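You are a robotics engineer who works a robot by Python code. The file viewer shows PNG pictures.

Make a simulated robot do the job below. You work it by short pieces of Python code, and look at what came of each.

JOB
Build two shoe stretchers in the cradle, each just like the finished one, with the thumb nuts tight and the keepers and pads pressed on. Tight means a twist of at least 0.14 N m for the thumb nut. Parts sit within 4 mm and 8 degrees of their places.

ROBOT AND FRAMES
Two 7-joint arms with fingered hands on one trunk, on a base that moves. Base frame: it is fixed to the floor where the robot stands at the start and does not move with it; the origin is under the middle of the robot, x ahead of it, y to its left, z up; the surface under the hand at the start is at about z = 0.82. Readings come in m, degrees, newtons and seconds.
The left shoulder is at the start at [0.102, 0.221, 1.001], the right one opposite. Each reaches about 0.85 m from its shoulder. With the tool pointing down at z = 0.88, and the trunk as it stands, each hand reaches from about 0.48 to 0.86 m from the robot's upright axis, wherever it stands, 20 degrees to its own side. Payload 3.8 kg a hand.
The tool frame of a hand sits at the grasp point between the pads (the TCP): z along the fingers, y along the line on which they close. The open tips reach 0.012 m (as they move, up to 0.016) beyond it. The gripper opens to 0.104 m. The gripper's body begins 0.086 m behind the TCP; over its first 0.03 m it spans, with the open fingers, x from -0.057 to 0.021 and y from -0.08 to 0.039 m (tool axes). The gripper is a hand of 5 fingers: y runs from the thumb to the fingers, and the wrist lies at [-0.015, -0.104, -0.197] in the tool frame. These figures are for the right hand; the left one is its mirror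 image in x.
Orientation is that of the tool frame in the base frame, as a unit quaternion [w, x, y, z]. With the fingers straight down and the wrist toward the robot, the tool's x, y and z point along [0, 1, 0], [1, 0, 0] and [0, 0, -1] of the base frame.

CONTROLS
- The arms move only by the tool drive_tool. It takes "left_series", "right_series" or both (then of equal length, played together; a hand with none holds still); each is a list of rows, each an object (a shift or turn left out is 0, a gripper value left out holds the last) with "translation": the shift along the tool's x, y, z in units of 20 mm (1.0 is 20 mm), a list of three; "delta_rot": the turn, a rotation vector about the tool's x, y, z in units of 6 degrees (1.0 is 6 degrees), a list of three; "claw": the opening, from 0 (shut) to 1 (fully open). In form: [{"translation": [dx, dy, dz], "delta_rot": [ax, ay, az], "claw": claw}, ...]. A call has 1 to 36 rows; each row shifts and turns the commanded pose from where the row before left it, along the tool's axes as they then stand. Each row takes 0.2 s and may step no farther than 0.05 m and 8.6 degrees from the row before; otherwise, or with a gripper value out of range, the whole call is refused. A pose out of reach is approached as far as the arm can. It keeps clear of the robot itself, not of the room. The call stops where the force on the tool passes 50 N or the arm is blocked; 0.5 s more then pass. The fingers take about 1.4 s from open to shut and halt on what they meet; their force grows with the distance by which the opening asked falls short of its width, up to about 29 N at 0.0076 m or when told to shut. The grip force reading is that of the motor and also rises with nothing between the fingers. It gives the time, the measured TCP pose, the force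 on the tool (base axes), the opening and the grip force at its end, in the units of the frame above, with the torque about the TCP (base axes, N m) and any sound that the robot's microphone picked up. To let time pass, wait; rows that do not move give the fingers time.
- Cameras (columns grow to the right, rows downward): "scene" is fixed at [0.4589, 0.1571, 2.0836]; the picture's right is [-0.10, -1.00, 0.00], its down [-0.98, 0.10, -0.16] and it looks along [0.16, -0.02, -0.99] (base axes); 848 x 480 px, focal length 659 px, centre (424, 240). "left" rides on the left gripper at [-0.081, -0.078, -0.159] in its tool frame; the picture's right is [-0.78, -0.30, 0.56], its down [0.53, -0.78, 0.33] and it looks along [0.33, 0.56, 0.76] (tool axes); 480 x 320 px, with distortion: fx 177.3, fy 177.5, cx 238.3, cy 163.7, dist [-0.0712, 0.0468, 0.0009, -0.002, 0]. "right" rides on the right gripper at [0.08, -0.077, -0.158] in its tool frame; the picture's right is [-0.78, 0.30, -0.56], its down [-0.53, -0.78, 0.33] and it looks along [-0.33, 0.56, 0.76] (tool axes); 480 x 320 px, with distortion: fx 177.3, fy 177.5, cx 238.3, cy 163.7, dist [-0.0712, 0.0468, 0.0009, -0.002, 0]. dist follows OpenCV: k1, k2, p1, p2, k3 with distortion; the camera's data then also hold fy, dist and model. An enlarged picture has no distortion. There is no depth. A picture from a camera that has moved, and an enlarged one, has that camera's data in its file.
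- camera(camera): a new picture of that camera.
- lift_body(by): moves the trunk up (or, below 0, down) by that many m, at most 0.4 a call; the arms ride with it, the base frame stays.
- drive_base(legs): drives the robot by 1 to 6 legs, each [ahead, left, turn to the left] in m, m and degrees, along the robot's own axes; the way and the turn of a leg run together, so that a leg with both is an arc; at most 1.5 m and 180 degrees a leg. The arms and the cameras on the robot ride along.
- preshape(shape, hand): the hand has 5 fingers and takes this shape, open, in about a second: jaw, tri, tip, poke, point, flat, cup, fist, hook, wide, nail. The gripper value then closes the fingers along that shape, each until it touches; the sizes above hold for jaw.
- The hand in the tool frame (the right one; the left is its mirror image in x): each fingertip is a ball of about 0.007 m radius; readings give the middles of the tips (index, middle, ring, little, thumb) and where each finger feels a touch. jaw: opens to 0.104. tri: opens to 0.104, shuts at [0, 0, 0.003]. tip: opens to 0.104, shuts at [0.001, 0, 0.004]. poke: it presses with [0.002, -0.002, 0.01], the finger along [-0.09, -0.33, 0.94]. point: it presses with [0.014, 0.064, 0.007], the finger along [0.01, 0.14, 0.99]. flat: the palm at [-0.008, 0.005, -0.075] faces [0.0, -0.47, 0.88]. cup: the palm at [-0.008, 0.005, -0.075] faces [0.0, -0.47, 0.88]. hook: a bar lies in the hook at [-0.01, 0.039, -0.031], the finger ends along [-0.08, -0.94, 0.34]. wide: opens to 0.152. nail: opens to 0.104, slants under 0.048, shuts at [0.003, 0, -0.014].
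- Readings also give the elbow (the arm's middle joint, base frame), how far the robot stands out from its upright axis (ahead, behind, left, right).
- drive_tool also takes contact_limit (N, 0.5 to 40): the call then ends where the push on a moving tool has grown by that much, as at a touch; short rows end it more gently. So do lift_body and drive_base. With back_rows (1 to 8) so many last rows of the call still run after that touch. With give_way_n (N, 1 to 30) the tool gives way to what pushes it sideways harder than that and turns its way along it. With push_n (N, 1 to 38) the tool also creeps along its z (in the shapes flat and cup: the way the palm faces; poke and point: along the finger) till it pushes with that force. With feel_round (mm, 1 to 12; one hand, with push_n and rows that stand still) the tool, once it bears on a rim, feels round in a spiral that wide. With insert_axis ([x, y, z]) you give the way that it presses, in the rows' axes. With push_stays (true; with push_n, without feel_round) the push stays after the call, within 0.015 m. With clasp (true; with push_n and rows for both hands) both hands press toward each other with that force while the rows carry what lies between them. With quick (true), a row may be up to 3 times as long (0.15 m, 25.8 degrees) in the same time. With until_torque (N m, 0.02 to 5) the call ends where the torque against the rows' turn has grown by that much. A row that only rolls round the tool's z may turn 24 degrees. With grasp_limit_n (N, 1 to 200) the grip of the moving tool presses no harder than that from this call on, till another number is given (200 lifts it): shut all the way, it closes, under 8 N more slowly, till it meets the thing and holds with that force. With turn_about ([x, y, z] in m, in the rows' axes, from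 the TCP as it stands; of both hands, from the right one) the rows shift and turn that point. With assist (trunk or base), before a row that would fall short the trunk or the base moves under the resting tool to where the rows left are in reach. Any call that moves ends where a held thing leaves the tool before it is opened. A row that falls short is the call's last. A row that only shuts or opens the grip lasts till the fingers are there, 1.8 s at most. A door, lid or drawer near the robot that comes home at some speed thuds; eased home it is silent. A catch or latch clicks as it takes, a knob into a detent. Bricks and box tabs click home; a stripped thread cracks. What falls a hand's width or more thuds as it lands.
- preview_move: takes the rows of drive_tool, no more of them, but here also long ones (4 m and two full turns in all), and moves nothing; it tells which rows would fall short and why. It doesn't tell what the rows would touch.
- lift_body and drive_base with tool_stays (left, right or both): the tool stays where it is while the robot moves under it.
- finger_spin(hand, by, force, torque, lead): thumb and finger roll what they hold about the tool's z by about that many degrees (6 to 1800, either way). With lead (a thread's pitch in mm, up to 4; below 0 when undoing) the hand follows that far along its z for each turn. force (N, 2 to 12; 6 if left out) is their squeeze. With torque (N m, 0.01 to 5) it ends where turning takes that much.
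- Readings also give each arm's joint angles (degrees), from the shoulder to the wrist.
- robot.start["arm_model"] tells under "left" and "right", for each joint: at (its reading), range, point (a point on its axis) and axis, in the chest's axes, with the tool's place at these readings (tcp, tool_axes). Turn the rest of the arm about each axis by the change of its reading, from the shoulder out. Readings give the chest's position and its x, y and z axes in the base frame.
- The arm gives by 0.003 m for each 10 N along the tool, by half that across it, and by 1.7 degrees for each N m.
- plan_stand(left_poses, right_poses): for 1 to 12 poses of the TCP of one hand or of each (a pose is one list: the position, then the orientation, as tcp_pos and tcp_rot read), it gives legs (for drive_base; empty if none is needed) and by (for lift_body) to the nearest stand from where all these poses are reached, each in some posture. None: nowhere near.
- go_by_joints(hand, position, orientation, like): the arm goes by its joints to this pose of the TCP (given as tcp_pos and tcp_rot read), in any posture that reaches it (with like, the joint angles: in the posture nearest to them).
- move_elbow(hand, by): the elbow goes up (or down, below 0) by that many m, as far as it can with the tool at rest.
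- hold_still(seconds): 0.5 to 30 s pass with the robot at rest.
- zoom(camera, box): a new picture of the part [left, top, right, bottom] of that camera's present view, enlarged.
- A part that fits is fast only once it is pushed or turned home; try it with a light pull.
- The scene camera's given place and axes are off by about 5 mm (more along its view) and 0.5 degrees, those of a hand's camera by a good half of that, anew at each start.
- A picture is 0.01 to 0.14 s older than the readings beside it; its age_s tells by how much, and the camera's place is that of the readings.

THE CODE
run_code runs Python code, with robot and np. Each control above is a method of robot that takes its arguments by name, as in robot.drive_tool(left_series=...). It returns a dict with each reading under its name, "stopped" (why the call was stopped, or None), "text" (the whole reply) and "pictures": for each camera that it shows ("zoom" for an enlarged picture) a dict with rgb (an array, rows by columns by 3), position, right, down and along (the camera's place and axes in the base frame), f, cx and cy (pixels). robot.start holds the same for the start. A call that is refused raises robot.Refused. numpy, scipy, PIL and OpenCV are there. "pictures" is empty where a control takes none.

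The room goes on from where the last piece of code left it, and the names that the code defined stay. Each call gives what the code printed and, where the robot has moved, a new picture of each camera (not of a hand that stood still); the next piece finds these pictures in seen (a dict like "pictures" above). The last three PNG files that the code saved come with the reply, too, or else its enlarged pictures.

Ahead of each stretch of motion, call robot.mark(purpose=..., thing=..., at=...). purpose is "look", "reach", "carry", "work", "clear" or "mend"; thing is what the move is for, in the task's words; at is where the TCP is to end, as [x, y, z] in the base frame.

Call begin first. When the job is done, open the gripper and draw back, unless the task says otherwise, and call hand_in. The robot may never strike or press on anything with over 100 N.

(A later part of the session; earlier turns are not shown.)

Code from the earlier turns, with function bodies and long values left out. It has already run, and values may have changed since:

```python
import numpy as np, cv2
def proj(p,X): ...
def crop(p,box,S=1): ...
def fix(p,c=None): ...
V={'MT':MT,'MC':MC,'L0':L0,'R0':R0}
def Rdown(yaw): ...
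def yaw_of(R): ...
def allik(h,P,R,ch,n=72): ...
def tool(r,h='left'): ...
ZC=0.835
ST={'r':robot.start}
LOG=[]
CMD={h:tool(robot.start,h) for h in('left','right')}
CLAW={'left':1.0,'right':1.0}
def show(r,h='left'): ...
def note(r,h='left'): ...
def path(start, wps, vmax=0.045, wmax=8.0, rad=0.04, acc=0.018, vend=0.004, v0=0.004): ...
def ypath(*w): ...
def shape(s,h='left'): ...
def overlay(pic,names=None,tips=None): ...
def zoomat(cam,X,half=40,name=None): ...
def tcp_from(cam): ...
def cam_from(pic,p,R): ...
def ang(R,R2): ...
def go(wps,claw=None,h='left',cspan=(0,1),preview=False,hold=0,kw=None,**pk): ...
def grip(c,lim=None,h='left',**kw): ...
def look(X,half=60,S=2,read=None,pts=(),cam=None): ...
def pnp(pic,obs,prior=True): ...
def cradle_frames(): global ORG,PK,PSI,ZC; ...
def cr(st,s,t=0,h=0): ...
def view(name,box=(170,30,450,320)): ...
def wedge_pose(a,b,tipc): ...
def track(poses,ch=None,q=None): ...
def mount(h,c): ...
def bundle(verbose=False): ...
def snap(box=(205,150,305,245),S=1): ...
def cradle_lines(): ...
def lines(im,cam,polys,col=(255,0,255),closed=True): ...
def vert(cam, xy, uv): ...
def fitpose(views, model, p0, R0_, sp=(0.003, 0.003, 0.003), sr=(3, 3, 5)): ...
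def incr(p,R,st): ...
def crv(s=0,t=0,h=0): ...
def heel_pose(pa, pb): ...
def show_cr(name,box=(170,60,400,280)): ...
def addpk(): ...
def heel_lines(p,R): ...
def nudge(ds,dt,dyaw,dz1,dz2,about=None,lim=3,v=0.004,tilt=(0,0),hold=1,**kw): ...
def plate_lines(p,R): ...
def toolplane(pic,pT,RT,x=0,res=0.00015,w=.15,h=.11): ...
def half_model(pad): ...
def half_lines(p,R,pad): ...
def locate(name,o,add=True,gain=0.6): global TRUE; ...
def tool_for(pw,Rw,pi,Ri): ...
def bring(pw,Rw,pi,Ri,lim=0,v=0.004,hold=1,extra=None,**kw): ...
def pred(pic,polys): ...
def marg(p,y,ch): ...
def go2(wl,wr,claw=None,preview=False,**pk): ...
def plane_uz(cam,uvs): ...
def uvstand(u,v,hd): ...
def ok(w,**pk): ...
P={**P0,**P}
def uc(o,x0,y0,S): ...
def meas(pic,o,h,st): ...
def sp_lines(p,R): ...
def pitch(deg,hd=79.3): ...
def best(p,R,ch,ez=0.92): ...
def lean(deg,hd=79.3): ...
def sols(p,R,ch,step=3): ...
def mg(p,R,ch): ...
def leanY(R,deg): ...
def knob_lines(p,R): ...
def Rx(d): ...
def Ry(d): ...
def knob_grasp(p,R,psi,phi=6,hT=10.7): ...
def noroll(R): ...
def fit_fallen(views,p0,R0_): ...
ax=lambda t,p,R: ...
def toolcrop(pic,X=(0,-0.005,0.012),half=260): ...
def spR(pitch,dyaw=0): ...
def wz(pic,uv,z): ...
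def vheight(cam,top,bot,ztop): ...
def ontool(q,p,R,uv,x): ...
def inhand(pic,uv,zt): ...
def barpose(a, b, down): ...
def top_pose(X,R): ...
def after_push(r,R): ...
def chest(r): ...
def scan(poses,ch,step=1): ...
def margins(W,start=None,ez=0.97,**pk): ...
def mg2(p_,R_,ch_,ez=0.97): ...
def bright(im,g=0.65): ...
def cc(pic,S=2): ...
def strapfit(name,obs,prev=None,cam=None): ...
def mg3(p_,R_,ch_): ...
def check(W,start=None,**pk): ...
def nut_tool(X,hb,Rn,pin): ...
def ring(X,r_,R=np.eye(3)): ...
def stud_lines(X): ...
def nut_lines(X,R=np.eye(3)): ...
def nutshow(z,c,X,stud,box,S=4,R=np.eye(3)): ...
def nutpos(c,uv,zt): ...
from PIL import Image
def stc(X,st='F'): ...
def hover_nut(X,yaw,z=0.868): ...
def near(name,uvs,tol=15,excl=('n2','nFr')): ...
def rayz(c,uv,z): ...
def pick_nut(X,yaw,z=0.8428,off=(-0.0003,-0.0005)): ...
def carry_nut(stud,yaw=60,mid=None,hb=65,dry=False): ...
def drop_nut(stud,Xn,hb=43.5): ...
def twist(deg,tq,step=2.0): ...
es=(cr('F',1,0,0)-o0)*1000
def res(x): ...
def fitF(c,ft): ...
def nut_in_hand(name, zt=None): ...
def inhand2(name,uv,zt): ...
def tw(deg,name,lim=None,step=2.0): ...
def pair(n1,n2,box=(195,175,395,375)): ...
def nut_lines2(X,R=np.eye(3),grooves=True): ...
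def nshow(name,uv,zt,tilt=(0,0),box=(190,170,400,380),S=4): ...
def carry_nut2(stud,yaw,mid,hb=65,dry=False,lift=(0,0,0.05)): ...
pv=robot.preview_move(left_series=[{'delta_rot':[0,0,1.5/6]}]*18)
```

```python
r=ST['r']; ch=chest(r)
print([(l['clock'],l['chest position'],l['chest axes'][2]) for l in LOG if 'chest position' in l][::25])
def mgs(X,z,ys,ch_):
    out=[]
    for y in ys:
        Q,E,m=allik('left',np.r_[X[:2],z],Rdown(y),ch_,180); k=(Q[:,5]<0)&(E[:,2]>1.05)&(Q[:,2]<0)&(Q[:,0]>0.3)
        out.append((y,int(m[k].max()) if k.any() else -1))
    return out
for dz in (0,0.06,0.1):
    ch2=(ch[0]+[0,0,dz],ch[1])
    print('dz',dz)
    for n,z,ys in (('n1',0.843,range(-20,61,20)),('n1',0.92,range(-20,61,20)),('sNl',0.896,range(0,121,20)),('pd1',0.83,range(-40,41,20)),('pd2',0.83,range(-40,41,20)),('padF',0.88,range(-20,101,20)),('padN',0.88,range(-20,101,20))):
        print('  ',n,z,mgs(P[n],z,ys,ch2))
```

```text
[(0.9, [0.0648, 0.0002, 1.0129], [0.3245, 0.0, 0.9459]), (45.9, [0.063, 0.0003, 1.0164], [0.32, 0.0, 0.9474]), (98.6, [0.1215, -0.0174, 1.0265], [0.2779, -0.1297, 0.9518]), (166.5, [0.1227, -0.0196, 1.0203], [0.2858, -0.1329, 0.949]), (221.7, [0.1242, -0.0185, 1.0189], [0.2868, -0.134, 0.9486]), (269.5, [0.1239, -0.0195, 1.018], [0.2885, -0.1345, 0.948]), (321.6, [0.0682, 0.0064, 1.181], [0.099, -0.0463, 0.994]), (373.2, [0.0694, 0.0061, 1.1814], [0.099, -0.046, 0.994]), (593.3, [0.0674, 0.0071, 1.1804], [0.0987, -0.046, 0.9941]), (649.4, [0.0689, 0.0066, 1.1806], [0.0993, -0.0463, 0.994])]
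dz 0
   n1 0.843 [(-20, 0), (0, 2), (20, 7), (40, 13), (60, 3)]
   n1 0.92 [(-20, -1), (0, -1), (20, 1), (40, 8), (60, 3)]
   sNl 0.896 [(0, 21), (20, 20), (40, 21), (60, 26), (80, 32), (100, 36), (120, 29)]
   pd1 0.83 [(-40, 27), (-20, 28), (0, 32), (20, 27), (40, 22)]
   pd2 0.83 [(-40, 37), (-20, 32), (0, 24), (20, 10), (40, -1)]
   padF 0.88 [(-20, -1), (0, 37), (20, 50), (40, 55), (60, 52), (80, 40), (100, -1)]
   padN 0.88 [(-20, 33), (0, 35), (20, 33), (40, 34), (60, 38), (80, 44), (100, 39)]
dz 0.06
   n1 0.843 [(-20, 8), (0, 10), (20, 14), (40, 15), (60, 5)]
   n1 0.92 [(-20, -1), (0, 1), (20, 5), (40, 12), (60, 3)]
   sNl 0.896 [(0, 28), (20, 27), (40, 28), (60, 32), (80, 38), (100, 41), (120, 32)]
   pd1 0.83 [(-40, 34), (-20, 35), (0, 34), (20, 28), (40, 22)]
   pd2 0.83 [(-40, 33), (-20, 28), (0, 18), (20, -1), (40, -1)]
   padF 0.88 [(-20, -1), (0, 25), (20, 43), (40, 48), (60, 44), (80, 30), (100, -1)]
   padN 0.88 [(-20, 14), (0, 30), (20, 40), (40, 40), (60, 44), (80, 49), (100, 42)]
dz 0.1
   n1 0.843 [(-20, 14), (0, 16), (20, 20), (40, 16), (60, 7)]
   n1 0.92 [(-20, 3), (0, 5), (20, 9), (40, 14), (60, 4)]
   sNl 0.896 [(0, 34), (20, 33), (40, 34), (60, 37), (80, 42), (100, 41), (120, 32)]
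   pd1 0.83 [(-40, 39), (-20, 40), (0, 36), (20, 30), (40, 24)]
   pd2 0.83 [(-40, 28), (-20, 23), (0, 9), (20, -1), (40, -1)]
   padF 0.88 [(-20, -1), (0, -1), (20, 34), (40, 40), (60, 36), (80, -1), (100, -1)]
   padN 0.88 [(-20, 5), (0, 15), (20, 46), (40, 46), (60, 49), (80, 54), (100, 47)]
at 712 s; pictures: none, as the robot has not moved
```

```python
p0,R0_=CMD['left']
robot.mark(purpose='clear', thing='thumb nut', at=list(map(float,p0+[0,0,0.06])))
r=grip(0.32,lim=8)
if 'left_touch' not in r:
    r=robot.lift_body(by=0.06); note(r); ch=chest(r); print(ch, r['right_tcp_pos'])
    p,R=tool(r); CMD['left']=(p,Rdown(yaw_of(R))); print(ang(R,CMD['left'][1]))
    print(mgs(P['n1'],0.843,range(0,61,10),ch),mgs(P['n1'],0.90,range(0,61,10),ch))
    H=hover_nut(P['n1'],32,z=0.868)
    W=[(np.r_[0.57,0.16,0.935],Rdown(30)),(H[0]+[0.02,0.015,0.022],Rdown(32)),H]
    print(check(W),ok(W))
```

```text
t=713.4 stop=None p=[0.6116 0.523  0.8948] yaw=20.04 tilt=0.34 F=[-0.4, -0.4, -0.8] M=[0.0, -0.02, -0.01] w=0.0361 g=0.1
   q | [55.6, 120.6, -84.9, 99.6, 76.9, -24.8, 43.8] | elbow | [0.2265, 0.472, 1.2601] | left_mean force: [-0.21, -0.35, 0.03] | right_mean force: [0.09, 0.15, -0.05] | left joints allow a turn about the tool's z of: [0.0, -170.0] | stops so far: 1
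   tips [[0.0001, 0.0237, 0.0031], [0.0095, -0.0039, -0.0474], [-0.0008, -0.025, 0.0034]]
t=714.7 stop=None p=[0.6111 0.5211 0.953 ] yaw=20.04 tilt=0.26 F=[0.3, -0.2, 0.2] M=[0.0, 0.0, 0.01] w=0.0355 g=0.0
   q | [38.8, 119.5, -76.8, 98.3, 78.4, -20.3, 48.6] | elbow | [0.2434, 0.4675, 1.3403] | stops so far: 1
(array([0.0543, 0.0128, 1.2416]), array([[ 0.905 ,  0.4224,  0.0505],
       [-0.4218,  0.9064, -0.0235],
       [-0.0557, -0.0001,  0.9984]])) [0.2394, -0.4738, 1.3174]
[ 0.2536 -0.0375  0.0002]
[(0, 12), (10, 14), (20, 17), (30, 20), (40, 16), (50, 11), (60, 7)] [(0, 5), (10, 7), (20, 10), (30, 13), (40, 16), (50, 10), (60, 5)]
margins [40, 38, 31, 25, 20, 16, 14, 13, 13, 13, 12, 13, 15, 16, 17] lowest elbow 0.946
15 rows: every row is in reach
12 True
at 715 s; pictures: scene, right, left
```

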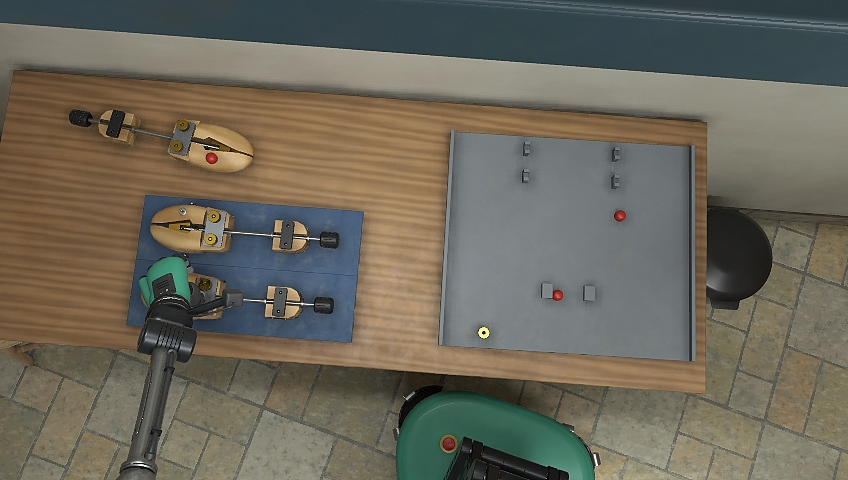

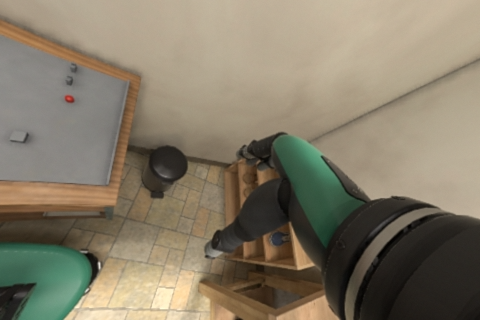

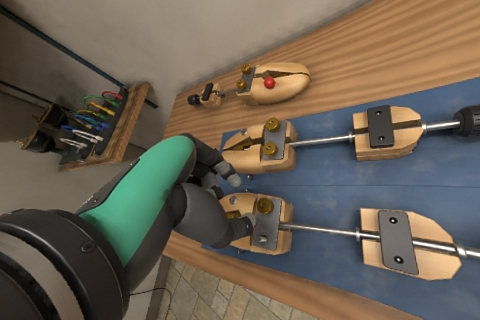

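```python
H=hover_nut(P['n1'],35,z=0.868)
W=[(np.r_[0.59,0.16,0.93],Rdown(33)),(H[0]+[0.025,0.018,0.02],Rdown(35)),H]
if check(W)>10 and ok(W):
    robot.mark(purpose='reach', thing='thumb nut', at=list(map(float,H[0])))
    r=go(W,claw=0.31)
    z=view('n1h',(170,70,380,290))
    Image.fromarray(overlay(dict(z,rgb=bright(z['rgb'])),None,tips=r)).save('a.png')
    print(proj(fix(z),P['n1']),r['left_fingertips'])
```

```text
margins [40, 38, 32, 26, 22, 19, 17, 17, 17, 17, 16, 16, 17, 18, 18] lowest elbow 0.946
15 rows: every row is in reach
t=718.3 stop=None p=[0.4741 0.0298 0.8683] yaw=35.07 tilt=0.36 F=[0.5, -1.0, 0.5] M=[0.0, 0.01, -0.02] w=0.033 g=0.0
   q | [44.7, 46.9, -74.4, 125.0, 22.8, -115.1, 126.6] | elbow | [0.4039, 0.3085, 1.0822] | left joints allow a turn about the tool's z of: [300.0, -30.0] | stops so far: 1
   rows 15 err mm [1.7449 0.4295 0.3   ] deg [ 0.358  -0.0571  0.0755]
[469.6659 762.896 ] [[-0.0018, 0.0231, 0.0045], [0.0092, -0.0038, -0.0468], [0.0254, -0.0071, -0.0564], [0.0358, -0.0078, -0.0614], [0.0003, -0.024, 0.003]]
at 718 s; pictures: scene, left, a.png
```

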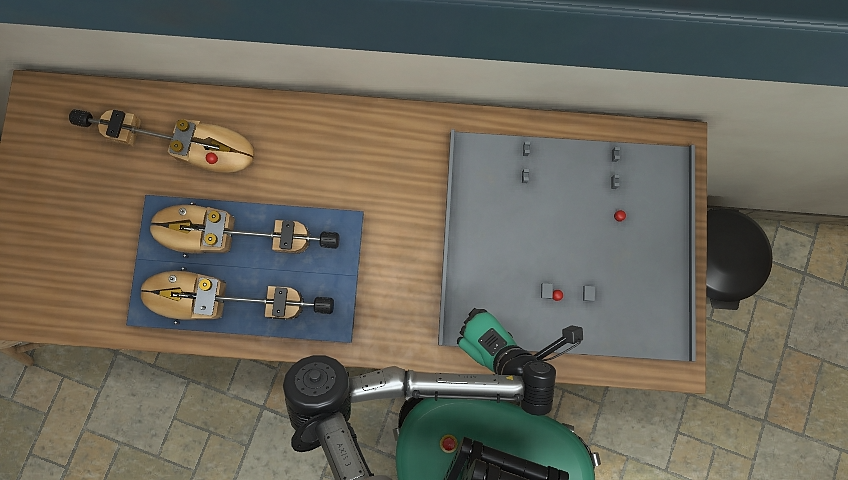

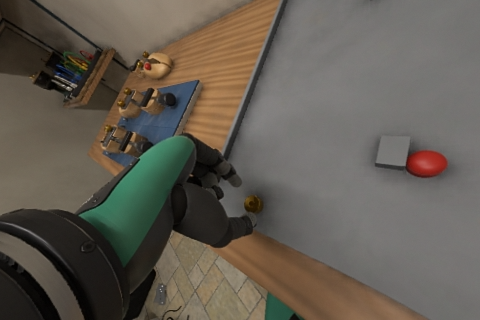

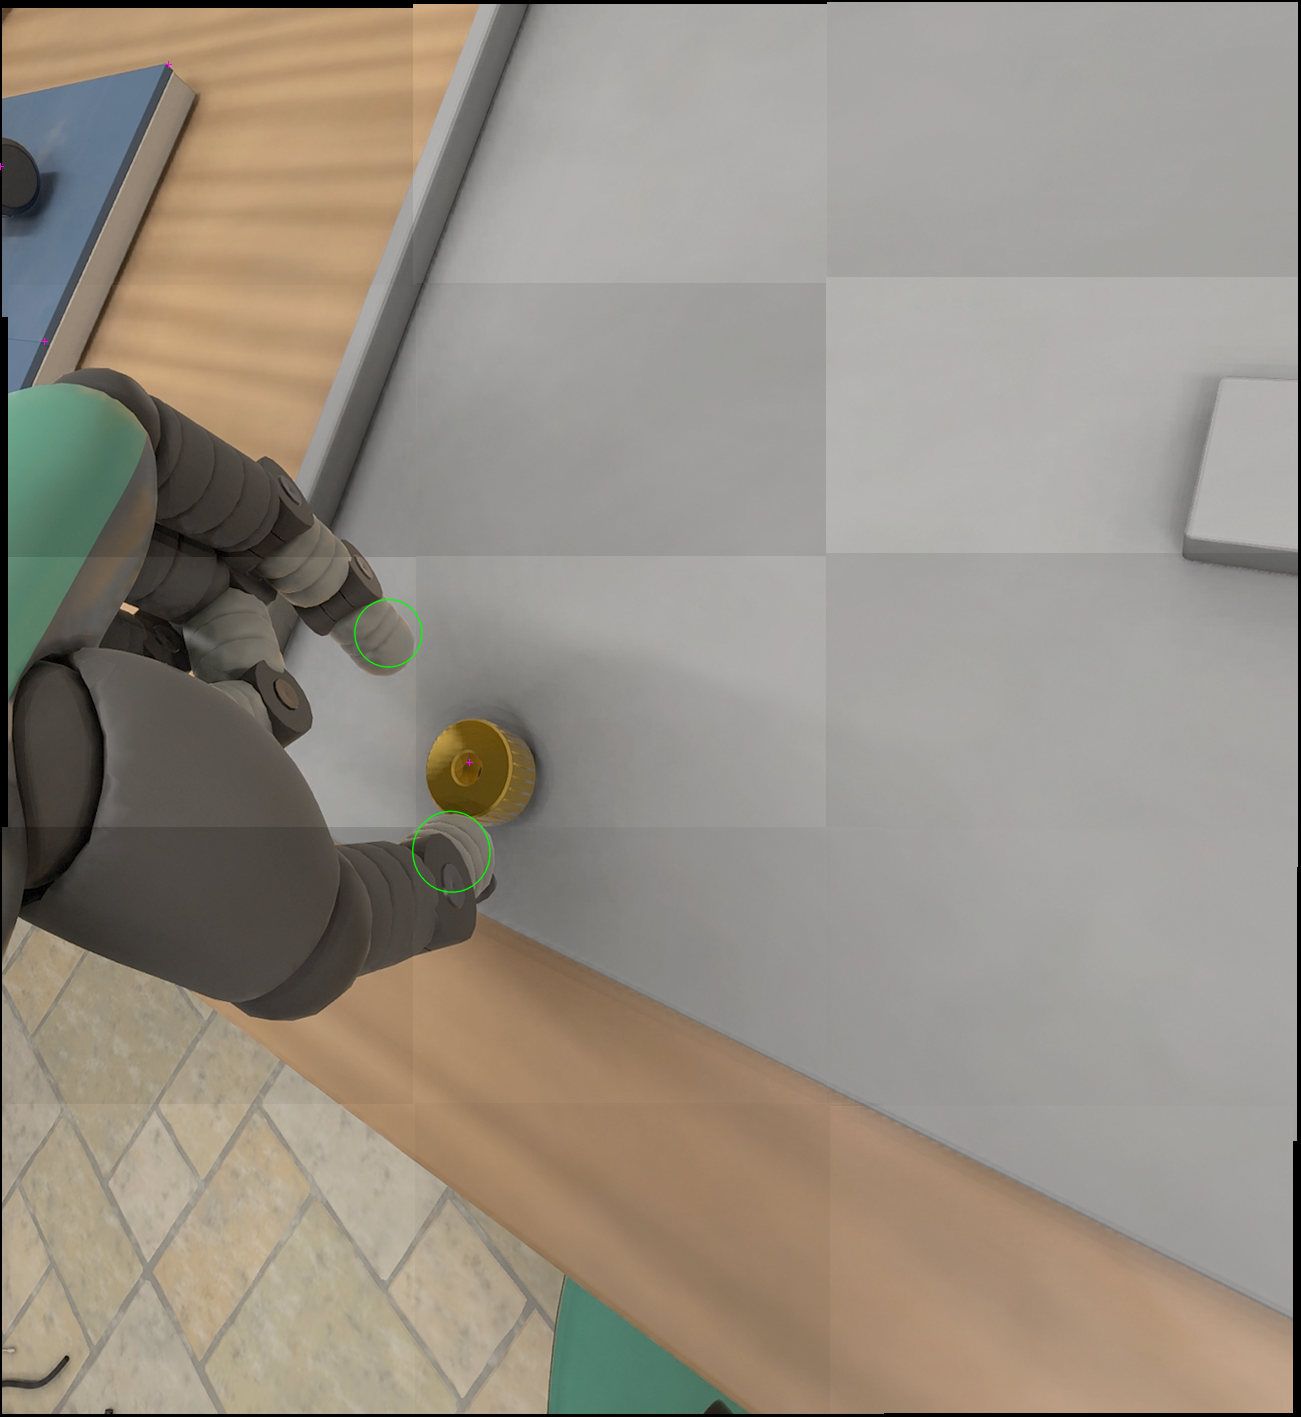

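```python
zp=view('pd1a',(360,120,470,200))
Image.fromarray(bright(zp['rgb'])).save('b.png')
z=V['n1h']; q=fix(z); X=rayz(q,(466,768),0.844); p_,R_=tcp_from(q); print(X,p_,R_.T@(X-p_))
CMD['left']=(p_.copy(),CMD['left'][1])
Rn=Rdown(35); tg=np.r_[X[:2],0.8422]-Rn@np.array([0.0,-0.0005,0])
if ok([(tg,Rn)],vmax=0.01):
    robot.mark(purpose='reach', thing='thumb nut', at=list(map(float,tg)))
    r=go([(tg,Rn)],kw=dict(contact_limit=3),vmax=0.01)
    z,q=nut_in_hand('n1g')
    Image.fromarray(bright(crop(z,(190,170,400,380),5)['rgb'])).save('a.png')
```

```text
[0.471  0.0295 0.844 ] [0.4721 0.029  0.8686] [ 0.0009 -0.0008  0.0246]
3 rows: every row is in reach
t=719.9 stop=None p=[0.4728 0.0306 0.8421] yaw=35.07 tilt=0.36 F=[-0.7, 0.2, -0.2] M=[-0.03, -0.01, -0.02] w=0.033 g=0.0
   q | [42.6, 46.5, -76.0, 122.2, 20.1, -111.8, 127.1] | elbow | [0.3946, 0.3105, 1.0746] | left joints allow a turn about the tool's z of: [110.0, -40.0] | stops so far: 1
   rows 3 err mm [ 1.4311  0.8152 -0.1   ] deg [ 0.358  -0.0571  0.0755]
at 720 s; pictures: scene, left, b.png, a.png
```

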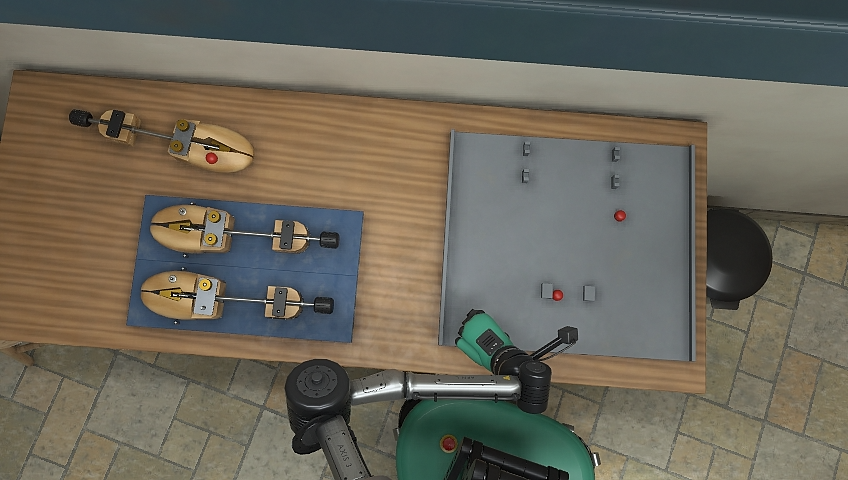

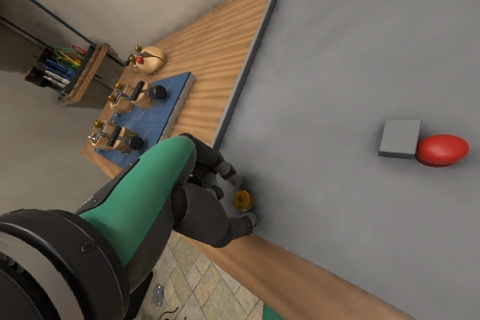

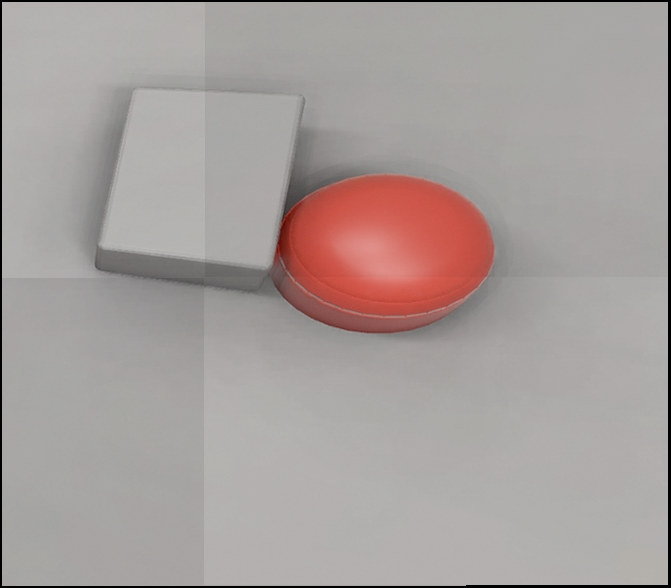

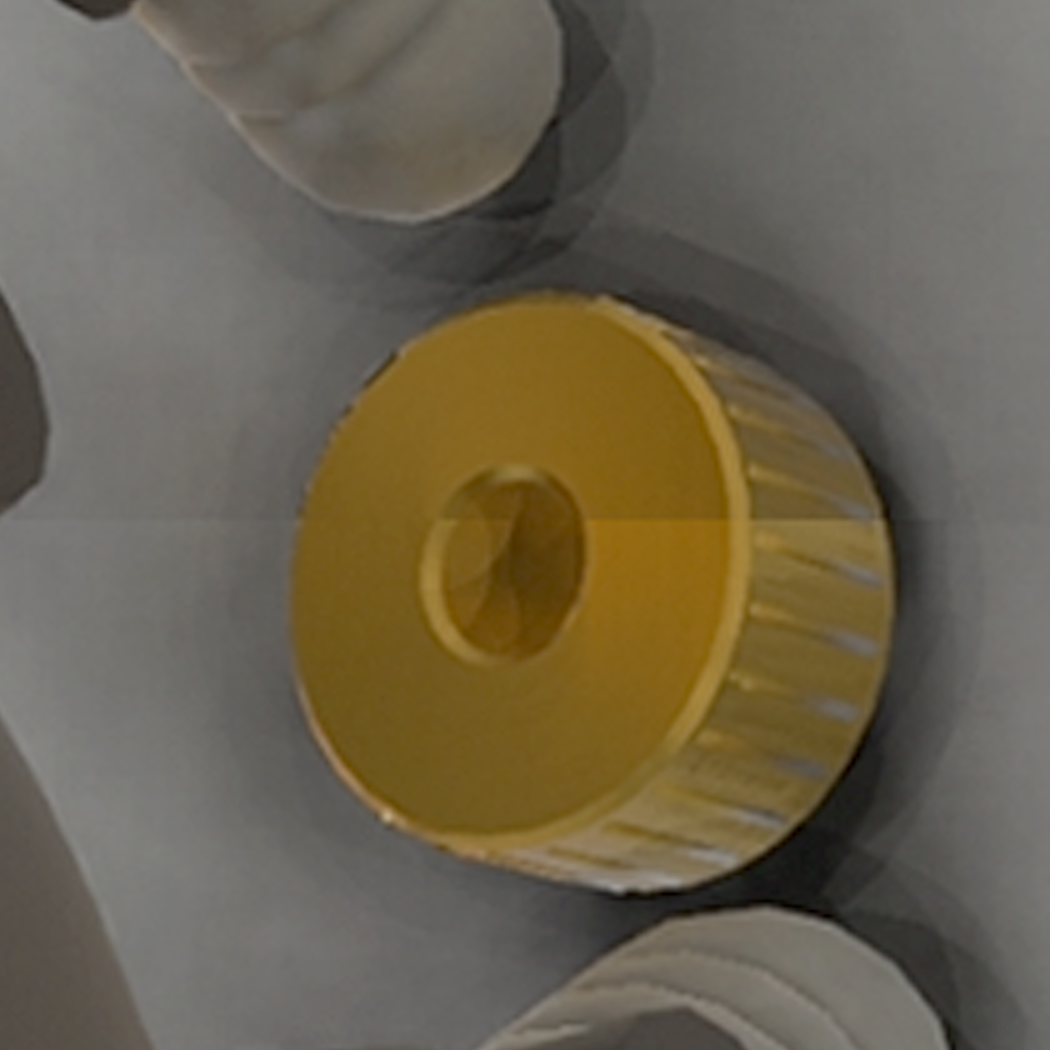

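```python
x=inhand2('n1g',(291,283),-0.0022); print(x)
p0,R0_=CMD['left']; dl=np.array([x[0]+0.1,x[1]+0.5,0])/1000
r=robot.drive_tool(left_series=[{'translation':list(dl/0.02)},{'claw':0.0},{},{}],grasp_limit_n=8); CLAW['left']=0; CMD['left']=(p0+R0_@dl,R0_); note(r); print(r['left_fingertips'][0],r['left_fingertips'][4])
z,q=nut_in_hand('n1g2')
Image.fromarray(bright(crop(z,(190,170,400,380),5)['rgb'])).save('a.png')
```

```text
[-0.9678 -1.7622 -2.2   ]
t=722.0 stop=None p=[0.4726 0.0294 0.8411] yaw=35.08 tilt=0.34 F=[-0.1, 0.4, -0.4] M=[0.01, 0.0, -0.01] w=0.0149 g=7.8
   q | [42.6, 46.2, -76.0, 122.1, 20.1, -112.0, 127.2] | elbow | [0.3966, 0.3071, 1.0747] | left_mean force: [-0.11, 0.08, 0.42] | left_touch: [[-0.0011, 0.0108, 0.0048], -, -, -, [-0.0005, -0.009, 0.003]] | right_mean force: [-0.06, 0.11, 0.23] | left joints allow a turn about the tool's z of: [110.0, -40.0] | stops so far: 1
[-0.0009, 0.0151, 0.004] [0.0012, -0.0152, 0.003]
at 722 s; pictures: scene, left, a.png
```

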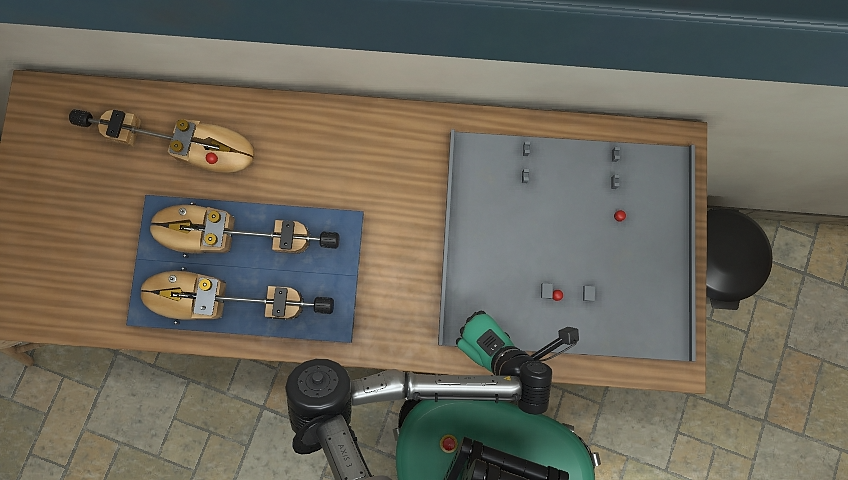

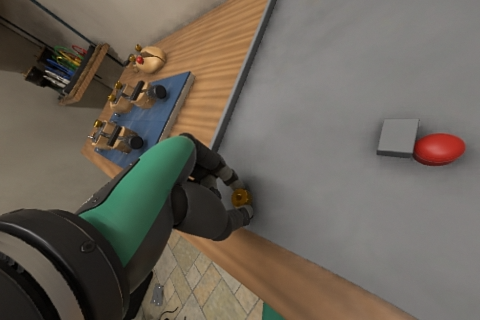

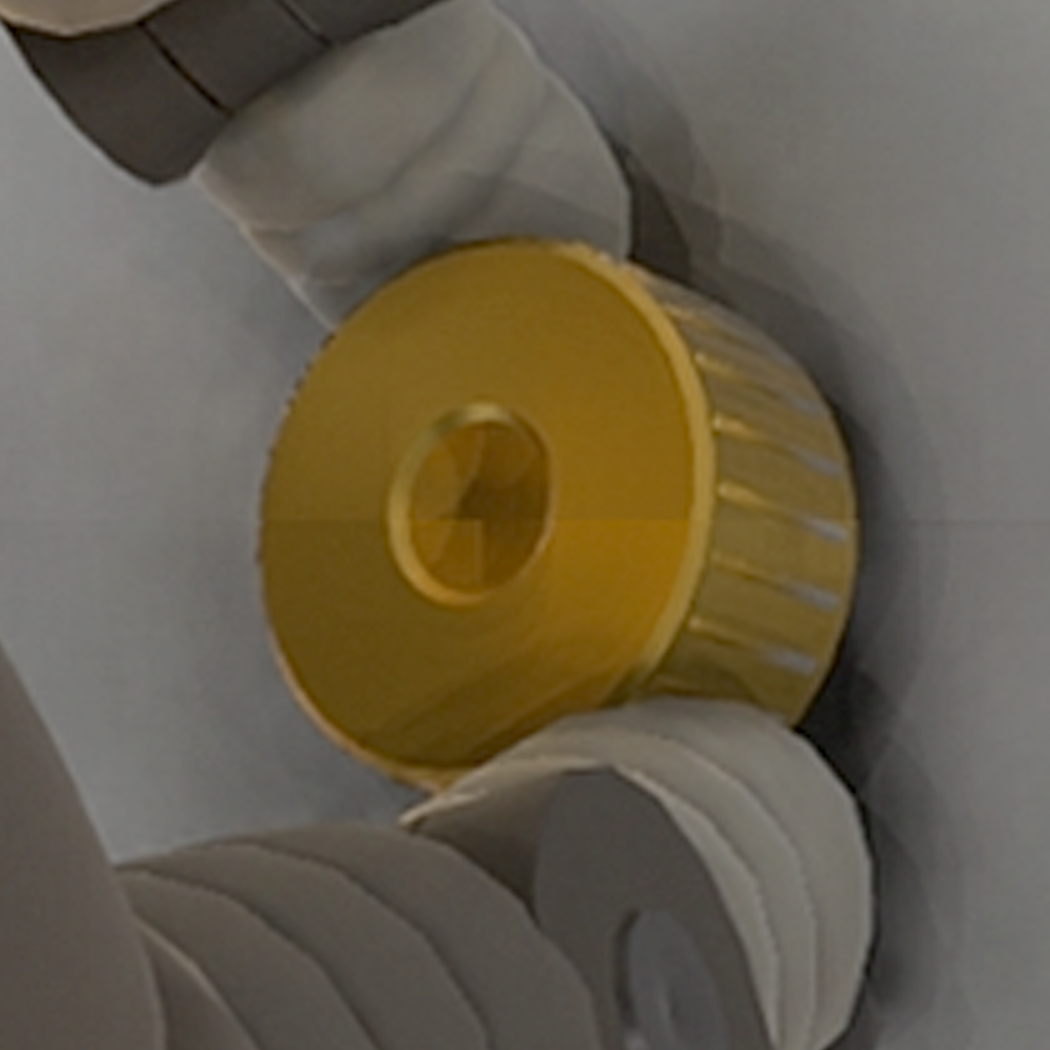

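```python
pin=inhand2('n1g2',(284.4,271),-0.0025)/1000; print(pin)
ch=chest(r)
r=carry_nut2('sNl',120,[(np.array([0.56,0.12,0.905]),Rdown(36)),(np.array([0.59,0.33,0.945]),Rdown(72))],lift=(0.002,0.002,0.02))
if r:
    z=view('n1p',(170,70,380,290))
    Image.fromarray(overlay(dict(z,rgb=bright(z['rgb'])),['cFL','cNL','post0','post1','post2','post3','sNr','sNl','nFr','nFl','mn2','padF','padN'],tips=None)).save('a.png')
```

```text
[-0.0006  0.0009 -0.0025]
margins [18, 18, 17, 17, 17, 18, 18, 19, 21, 24, 24, 23, 22, 22, 21, 28, 32, 34] lowest elbow 0.946
18 rows: every row is in reach
t=726.2 stop=None p=[0.5692 0.5302 0.9187] yaw=120.02 tilt=0.11 F=[-1.2, -0.4, -0.1] M=[0.0, 0.02, -0.01] w=0.0148 g=8.6
   q | [41.9, 97.2, -65.3, 84.2, 72.1, -90.8, 137.4] | elbow | [0.3124, 0.4614, 1.2529] | left_touch: [[-0.0012, 0.0107, 0.0049], -, -, -, [0.0002, -0.0088, 0.0033]] | left joints allow a turn about the tool's z of: [200.0, -70.0] | stops so far: 1
   rows 18 err mm [-1.5161  1.5608  0.6698] deg [0.1107 0.0297 0.0178]
at 726 s; pictures: scene, left, a.png
```

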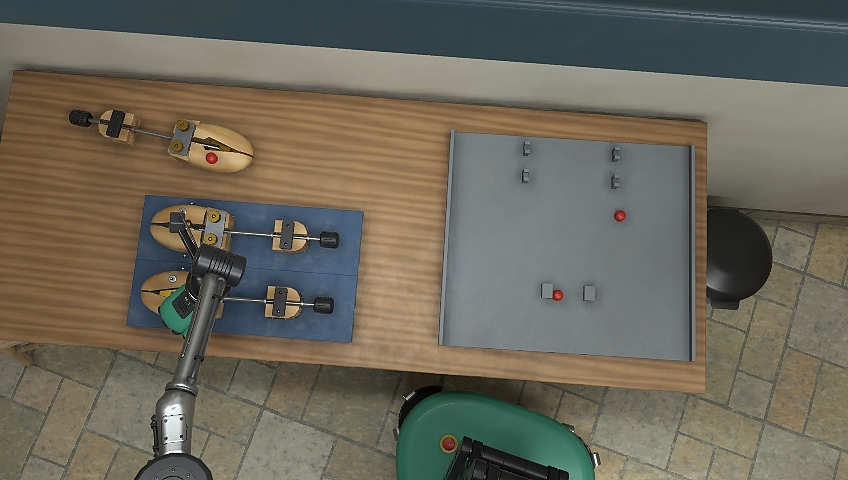

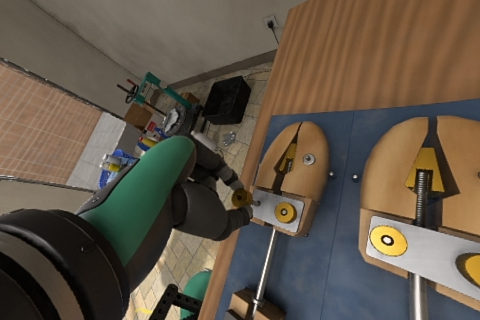

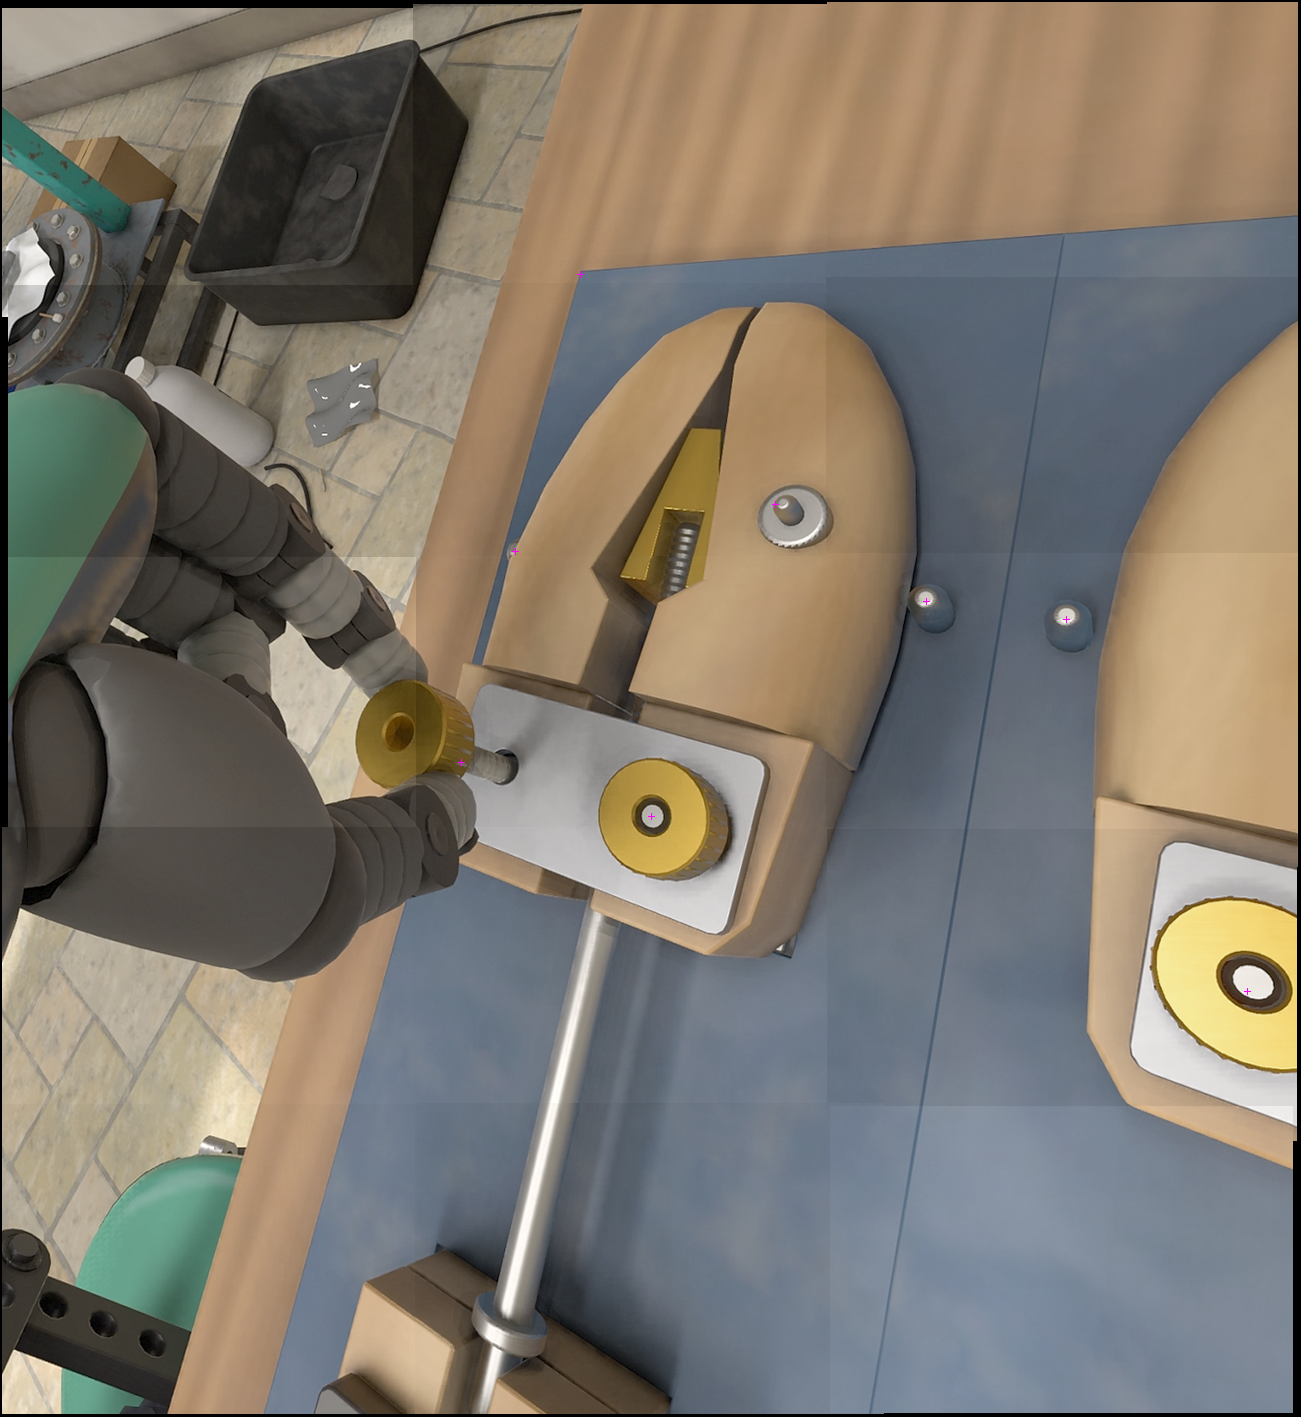

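```python
c=locate('n1p',{'cNL':(581,271),'post1':(1066,616),'post2':(925,598),'post3':(513,550),'nFl':(1252,982)},add=False,gain=0)
print('sNr now',stc(rayz(c,(652,817),ZC+0.057),'N'),'was',stc(P['sNr'],'N'),'sNl',stc(P['sNl'],'N'),'padN now',stc(rayz(c,(783,503),ZC+0.045),'N'),stc(P['padN'],'N'))
Xn,xt=nutpos(c,(398,732),-0.0025); print(Xn,stc(Xn,'N'),xt,'offset to stud',(P['sNl']-Xn)[:2]*1000)
im=nutshow(V['n1p'],c,Xn,['sNr','sNl'],(330,660,560,850),S=5)
Image.fromarray(im).save('a.png')
Image.fromarray(nshow('n1p',(398,732),-0.0025,box=(320,660,540,850),S=5)).save('b.png')
```

```text
pnp res [-2.0, 1.1, 0.5, -1.7, 1.5, -0.3, 1.9, -1.5, -1.6, 1.8] d [-0.4323  1.2799  0.4246] [0.1255 0.1452 0.0404]
  vision tcp [0.5708 0.5293 0.9185] yaw 119.82 minus cmd [0.0339 0.6477 0.5176] [ 0.2244 -0.076  -0.1789] minus reading [ 1.5501 -0.9131 -0.1522]
sNr now [ -0.9 -20.6  57. ] was [ -0.1 -20.4  57. ] sNl [ 0.  21.6 57. ] padN now [ 66.  -27.9  45. ] [ 66.6 -26.3  45. ]
[0.571  0.5306 0.9211] [ 0.8 21.6 81.5] [-0.0008  0.001  -0.0025] offset to stud [-0.1678 -0.811 ]
[-0.8141  1.0053 -2.5   ]
at 726 s; pictures: a.png, b.png
```

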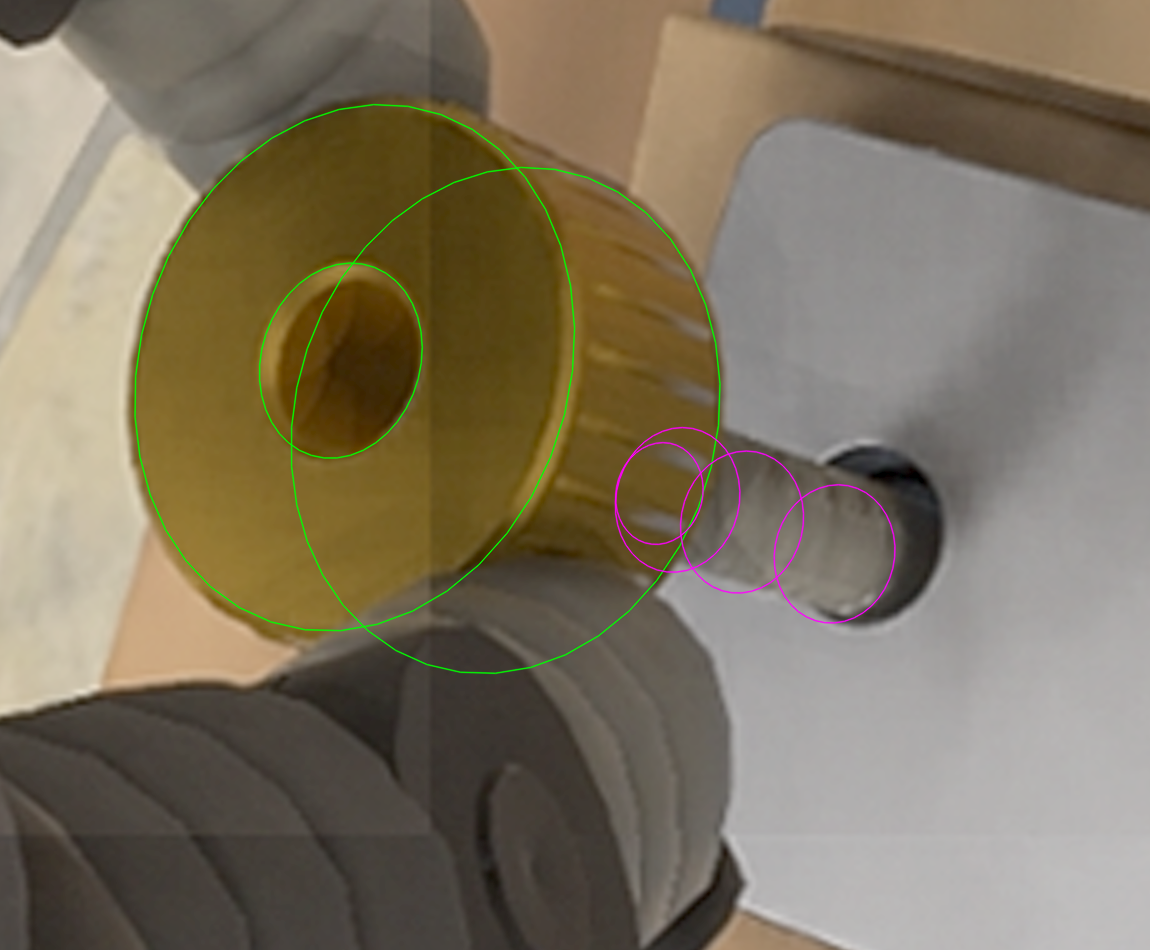

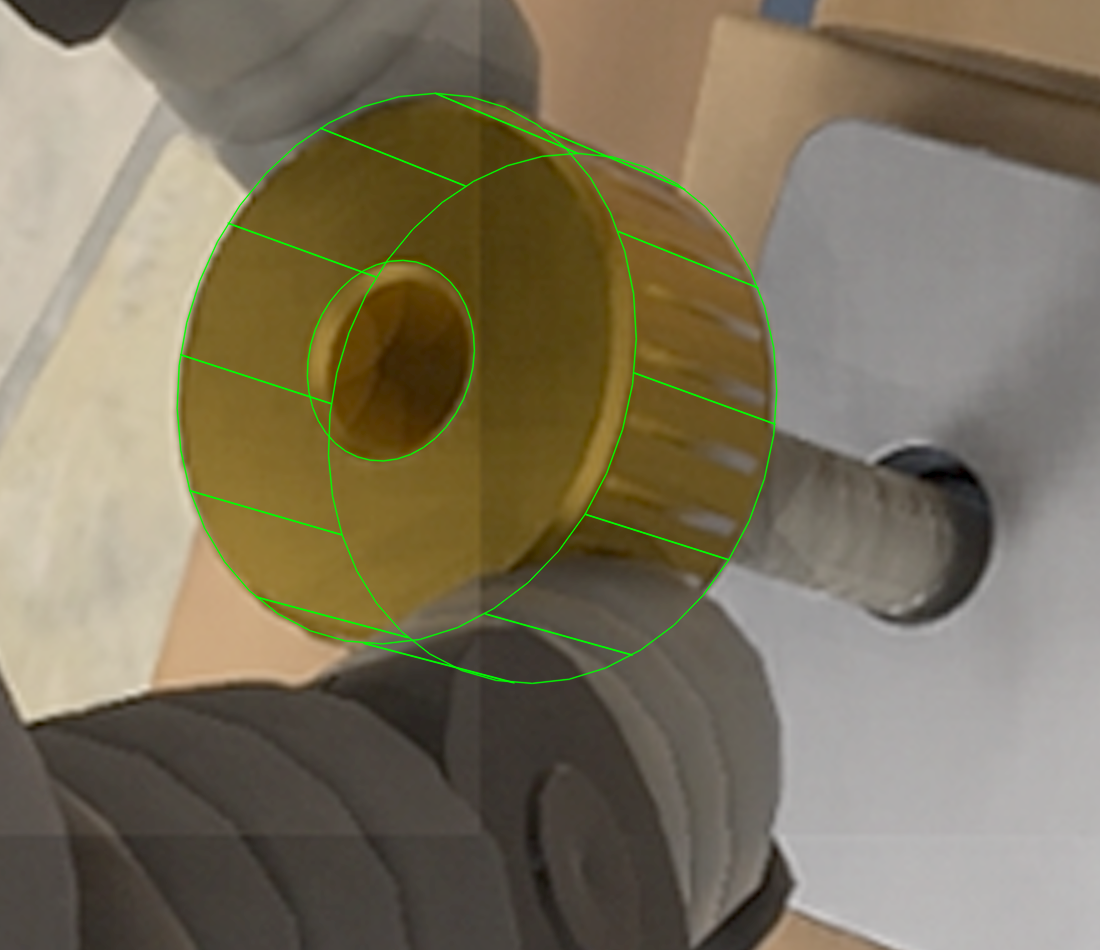

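```python
P['sNl']=P['sNl']+es*0.0004
r=drop_nut('sNl',Xn,hb=44)
z,q=nut_in_hand('n1q')
Image.fromarray(bright(crop(z,(190,170,400,380),5)['rgb'])).save('a.png')
print(stc(tool(r)[0],'N'))
```

```text
t=728.1 stop=stopped in row 6 (left hand): the force on the tool changed by as much as was asked; the commanded pose now lies on the row's line, as far along as the tool got p=[0.5698 0.5292 0.9003] yaw=120.02 tilt=0.11 F=[0.1, -0.4, 1.0] M=[0.0, -0.06, -0.05] w=0.0148 g=7.8
   q | [40.7, 95.3, -66.3, 82.6, 71.6, -88.8, 138.2] | elbow | [0.3161, 0.4565, 1.245] | left_touch: [[-0.0007, 0.0117, 0.0036], -, -, -, [0.0003, -0.0093, 0.0033]] | left joints allow a turn about the tool's z of: [220.0, -80.0] | stops so far: 1 | stopped in row 6 (left hand): the force on the tool changed by as much as was asked; the commanded pose now lies on the row's line, as far along as the tool got
   rows 6 err mm [-0.8223  0.9788  3.7927] deg [0.1107 0.0297 0.0178]
[-0.7 22.5 60.8]
at 728 s; pictures: scene, left, a.png
```

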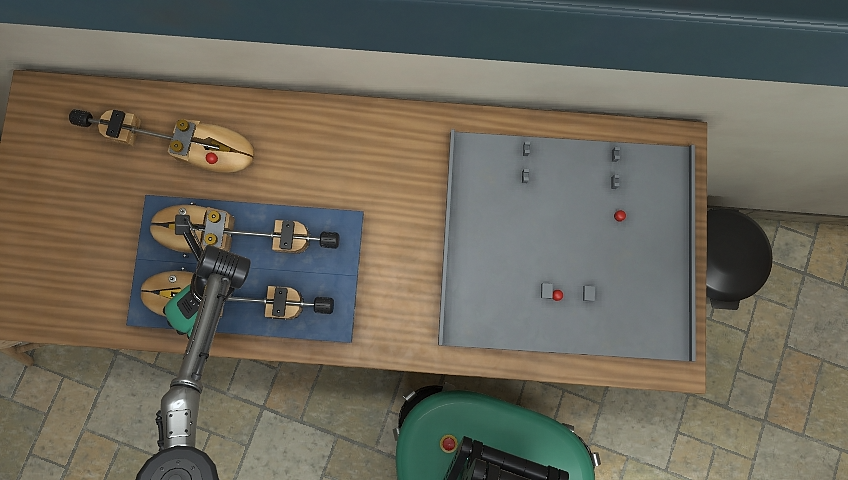

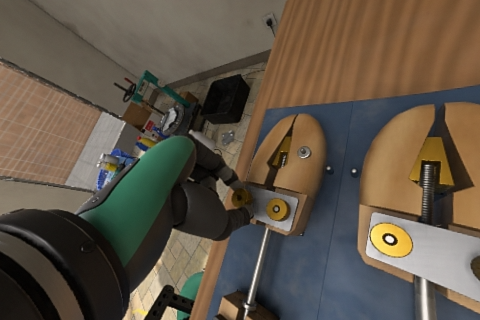

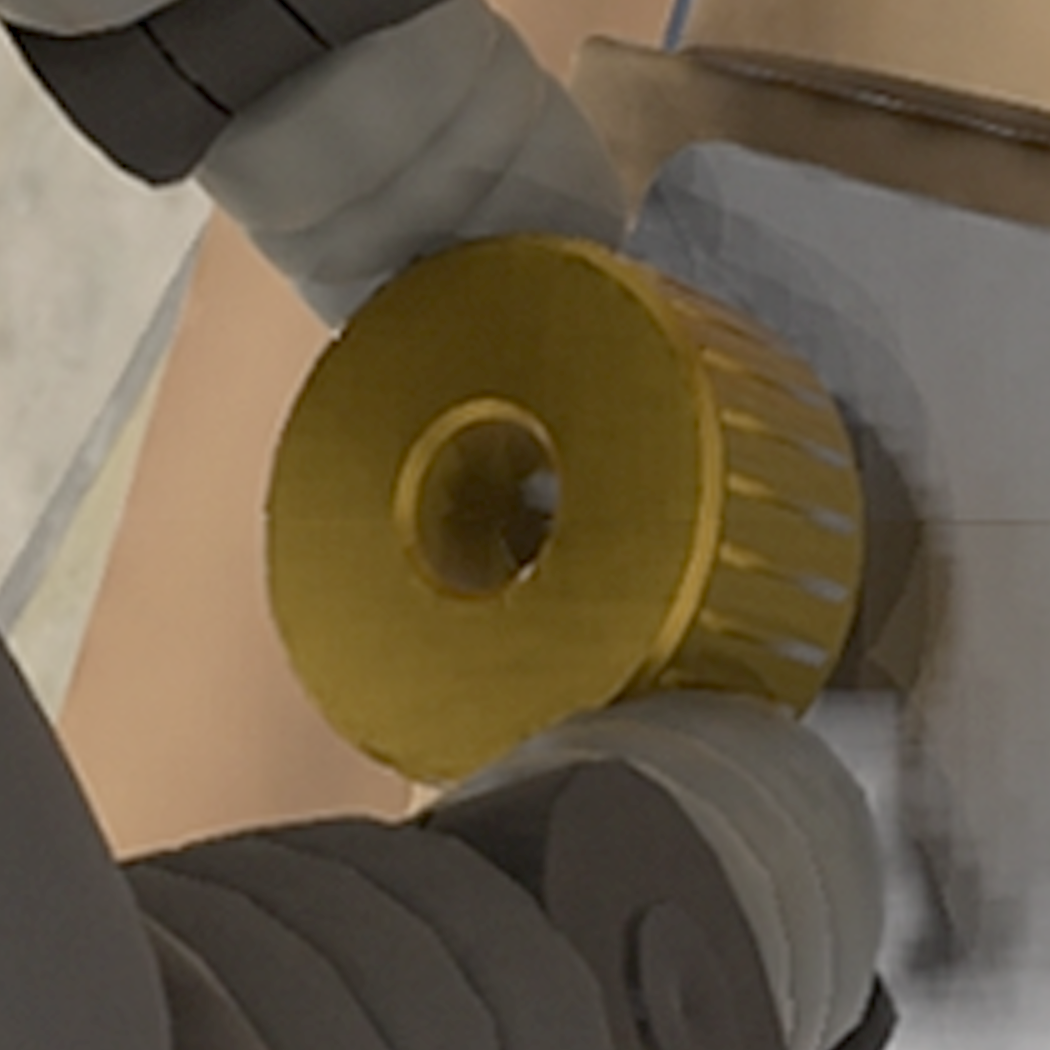

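```python
p0,R0_=CMD['left']
robot.mark(purpose='work', thing='thumb nut', at=list(map(float,p0-[0,0,0.003])))
r=robot.finger_spin(hand='left', by=1800, lead=1.0, force=12, torque=0.06)
note(r); print(r['left_fingertips']); print(r['text'].split('stops so far')[1])
z,q=nut_in_hand('n1s2')
Image.fromarray(bright(crop(z,(190,170,400,380),5)['rgb'])).save('a.png')
```

```text
t=777.8 stop=the twist at the wrist rose to the torque asked for p=[0.5704 0.5288 0.8971] yaw=120.02 tilt=0.11 F=[0.0, 0.0, 0.3] M=[0.03, 0.0, -0.03] w=0.02 g=0.0
   q | [40.6, 95.1, -66.4, 82.4, 71.6, -88.5, 138.3] | elbow | [0.317, 0.4584, 1.2432] | stops so far: 1 | fingers rolled: 1020.0 | strokes: 25 | stopped: the twist at the wrist rose to the torque asked for
[[-0.0071, 0.017, 0.0037], [0.0078, -0.0023, -0.0524], [0.0247, -0.0063, -0.0597], [0.0374, -0.0063, -0.0653], [0.0068, -0.0173, 0.0032]]
: 1
fingers rolled: 1020.0
strokes: 25
stopped: the twist at the wrist rose to the torque asked for
at 778 s; pictures: scene, left, a.png
```

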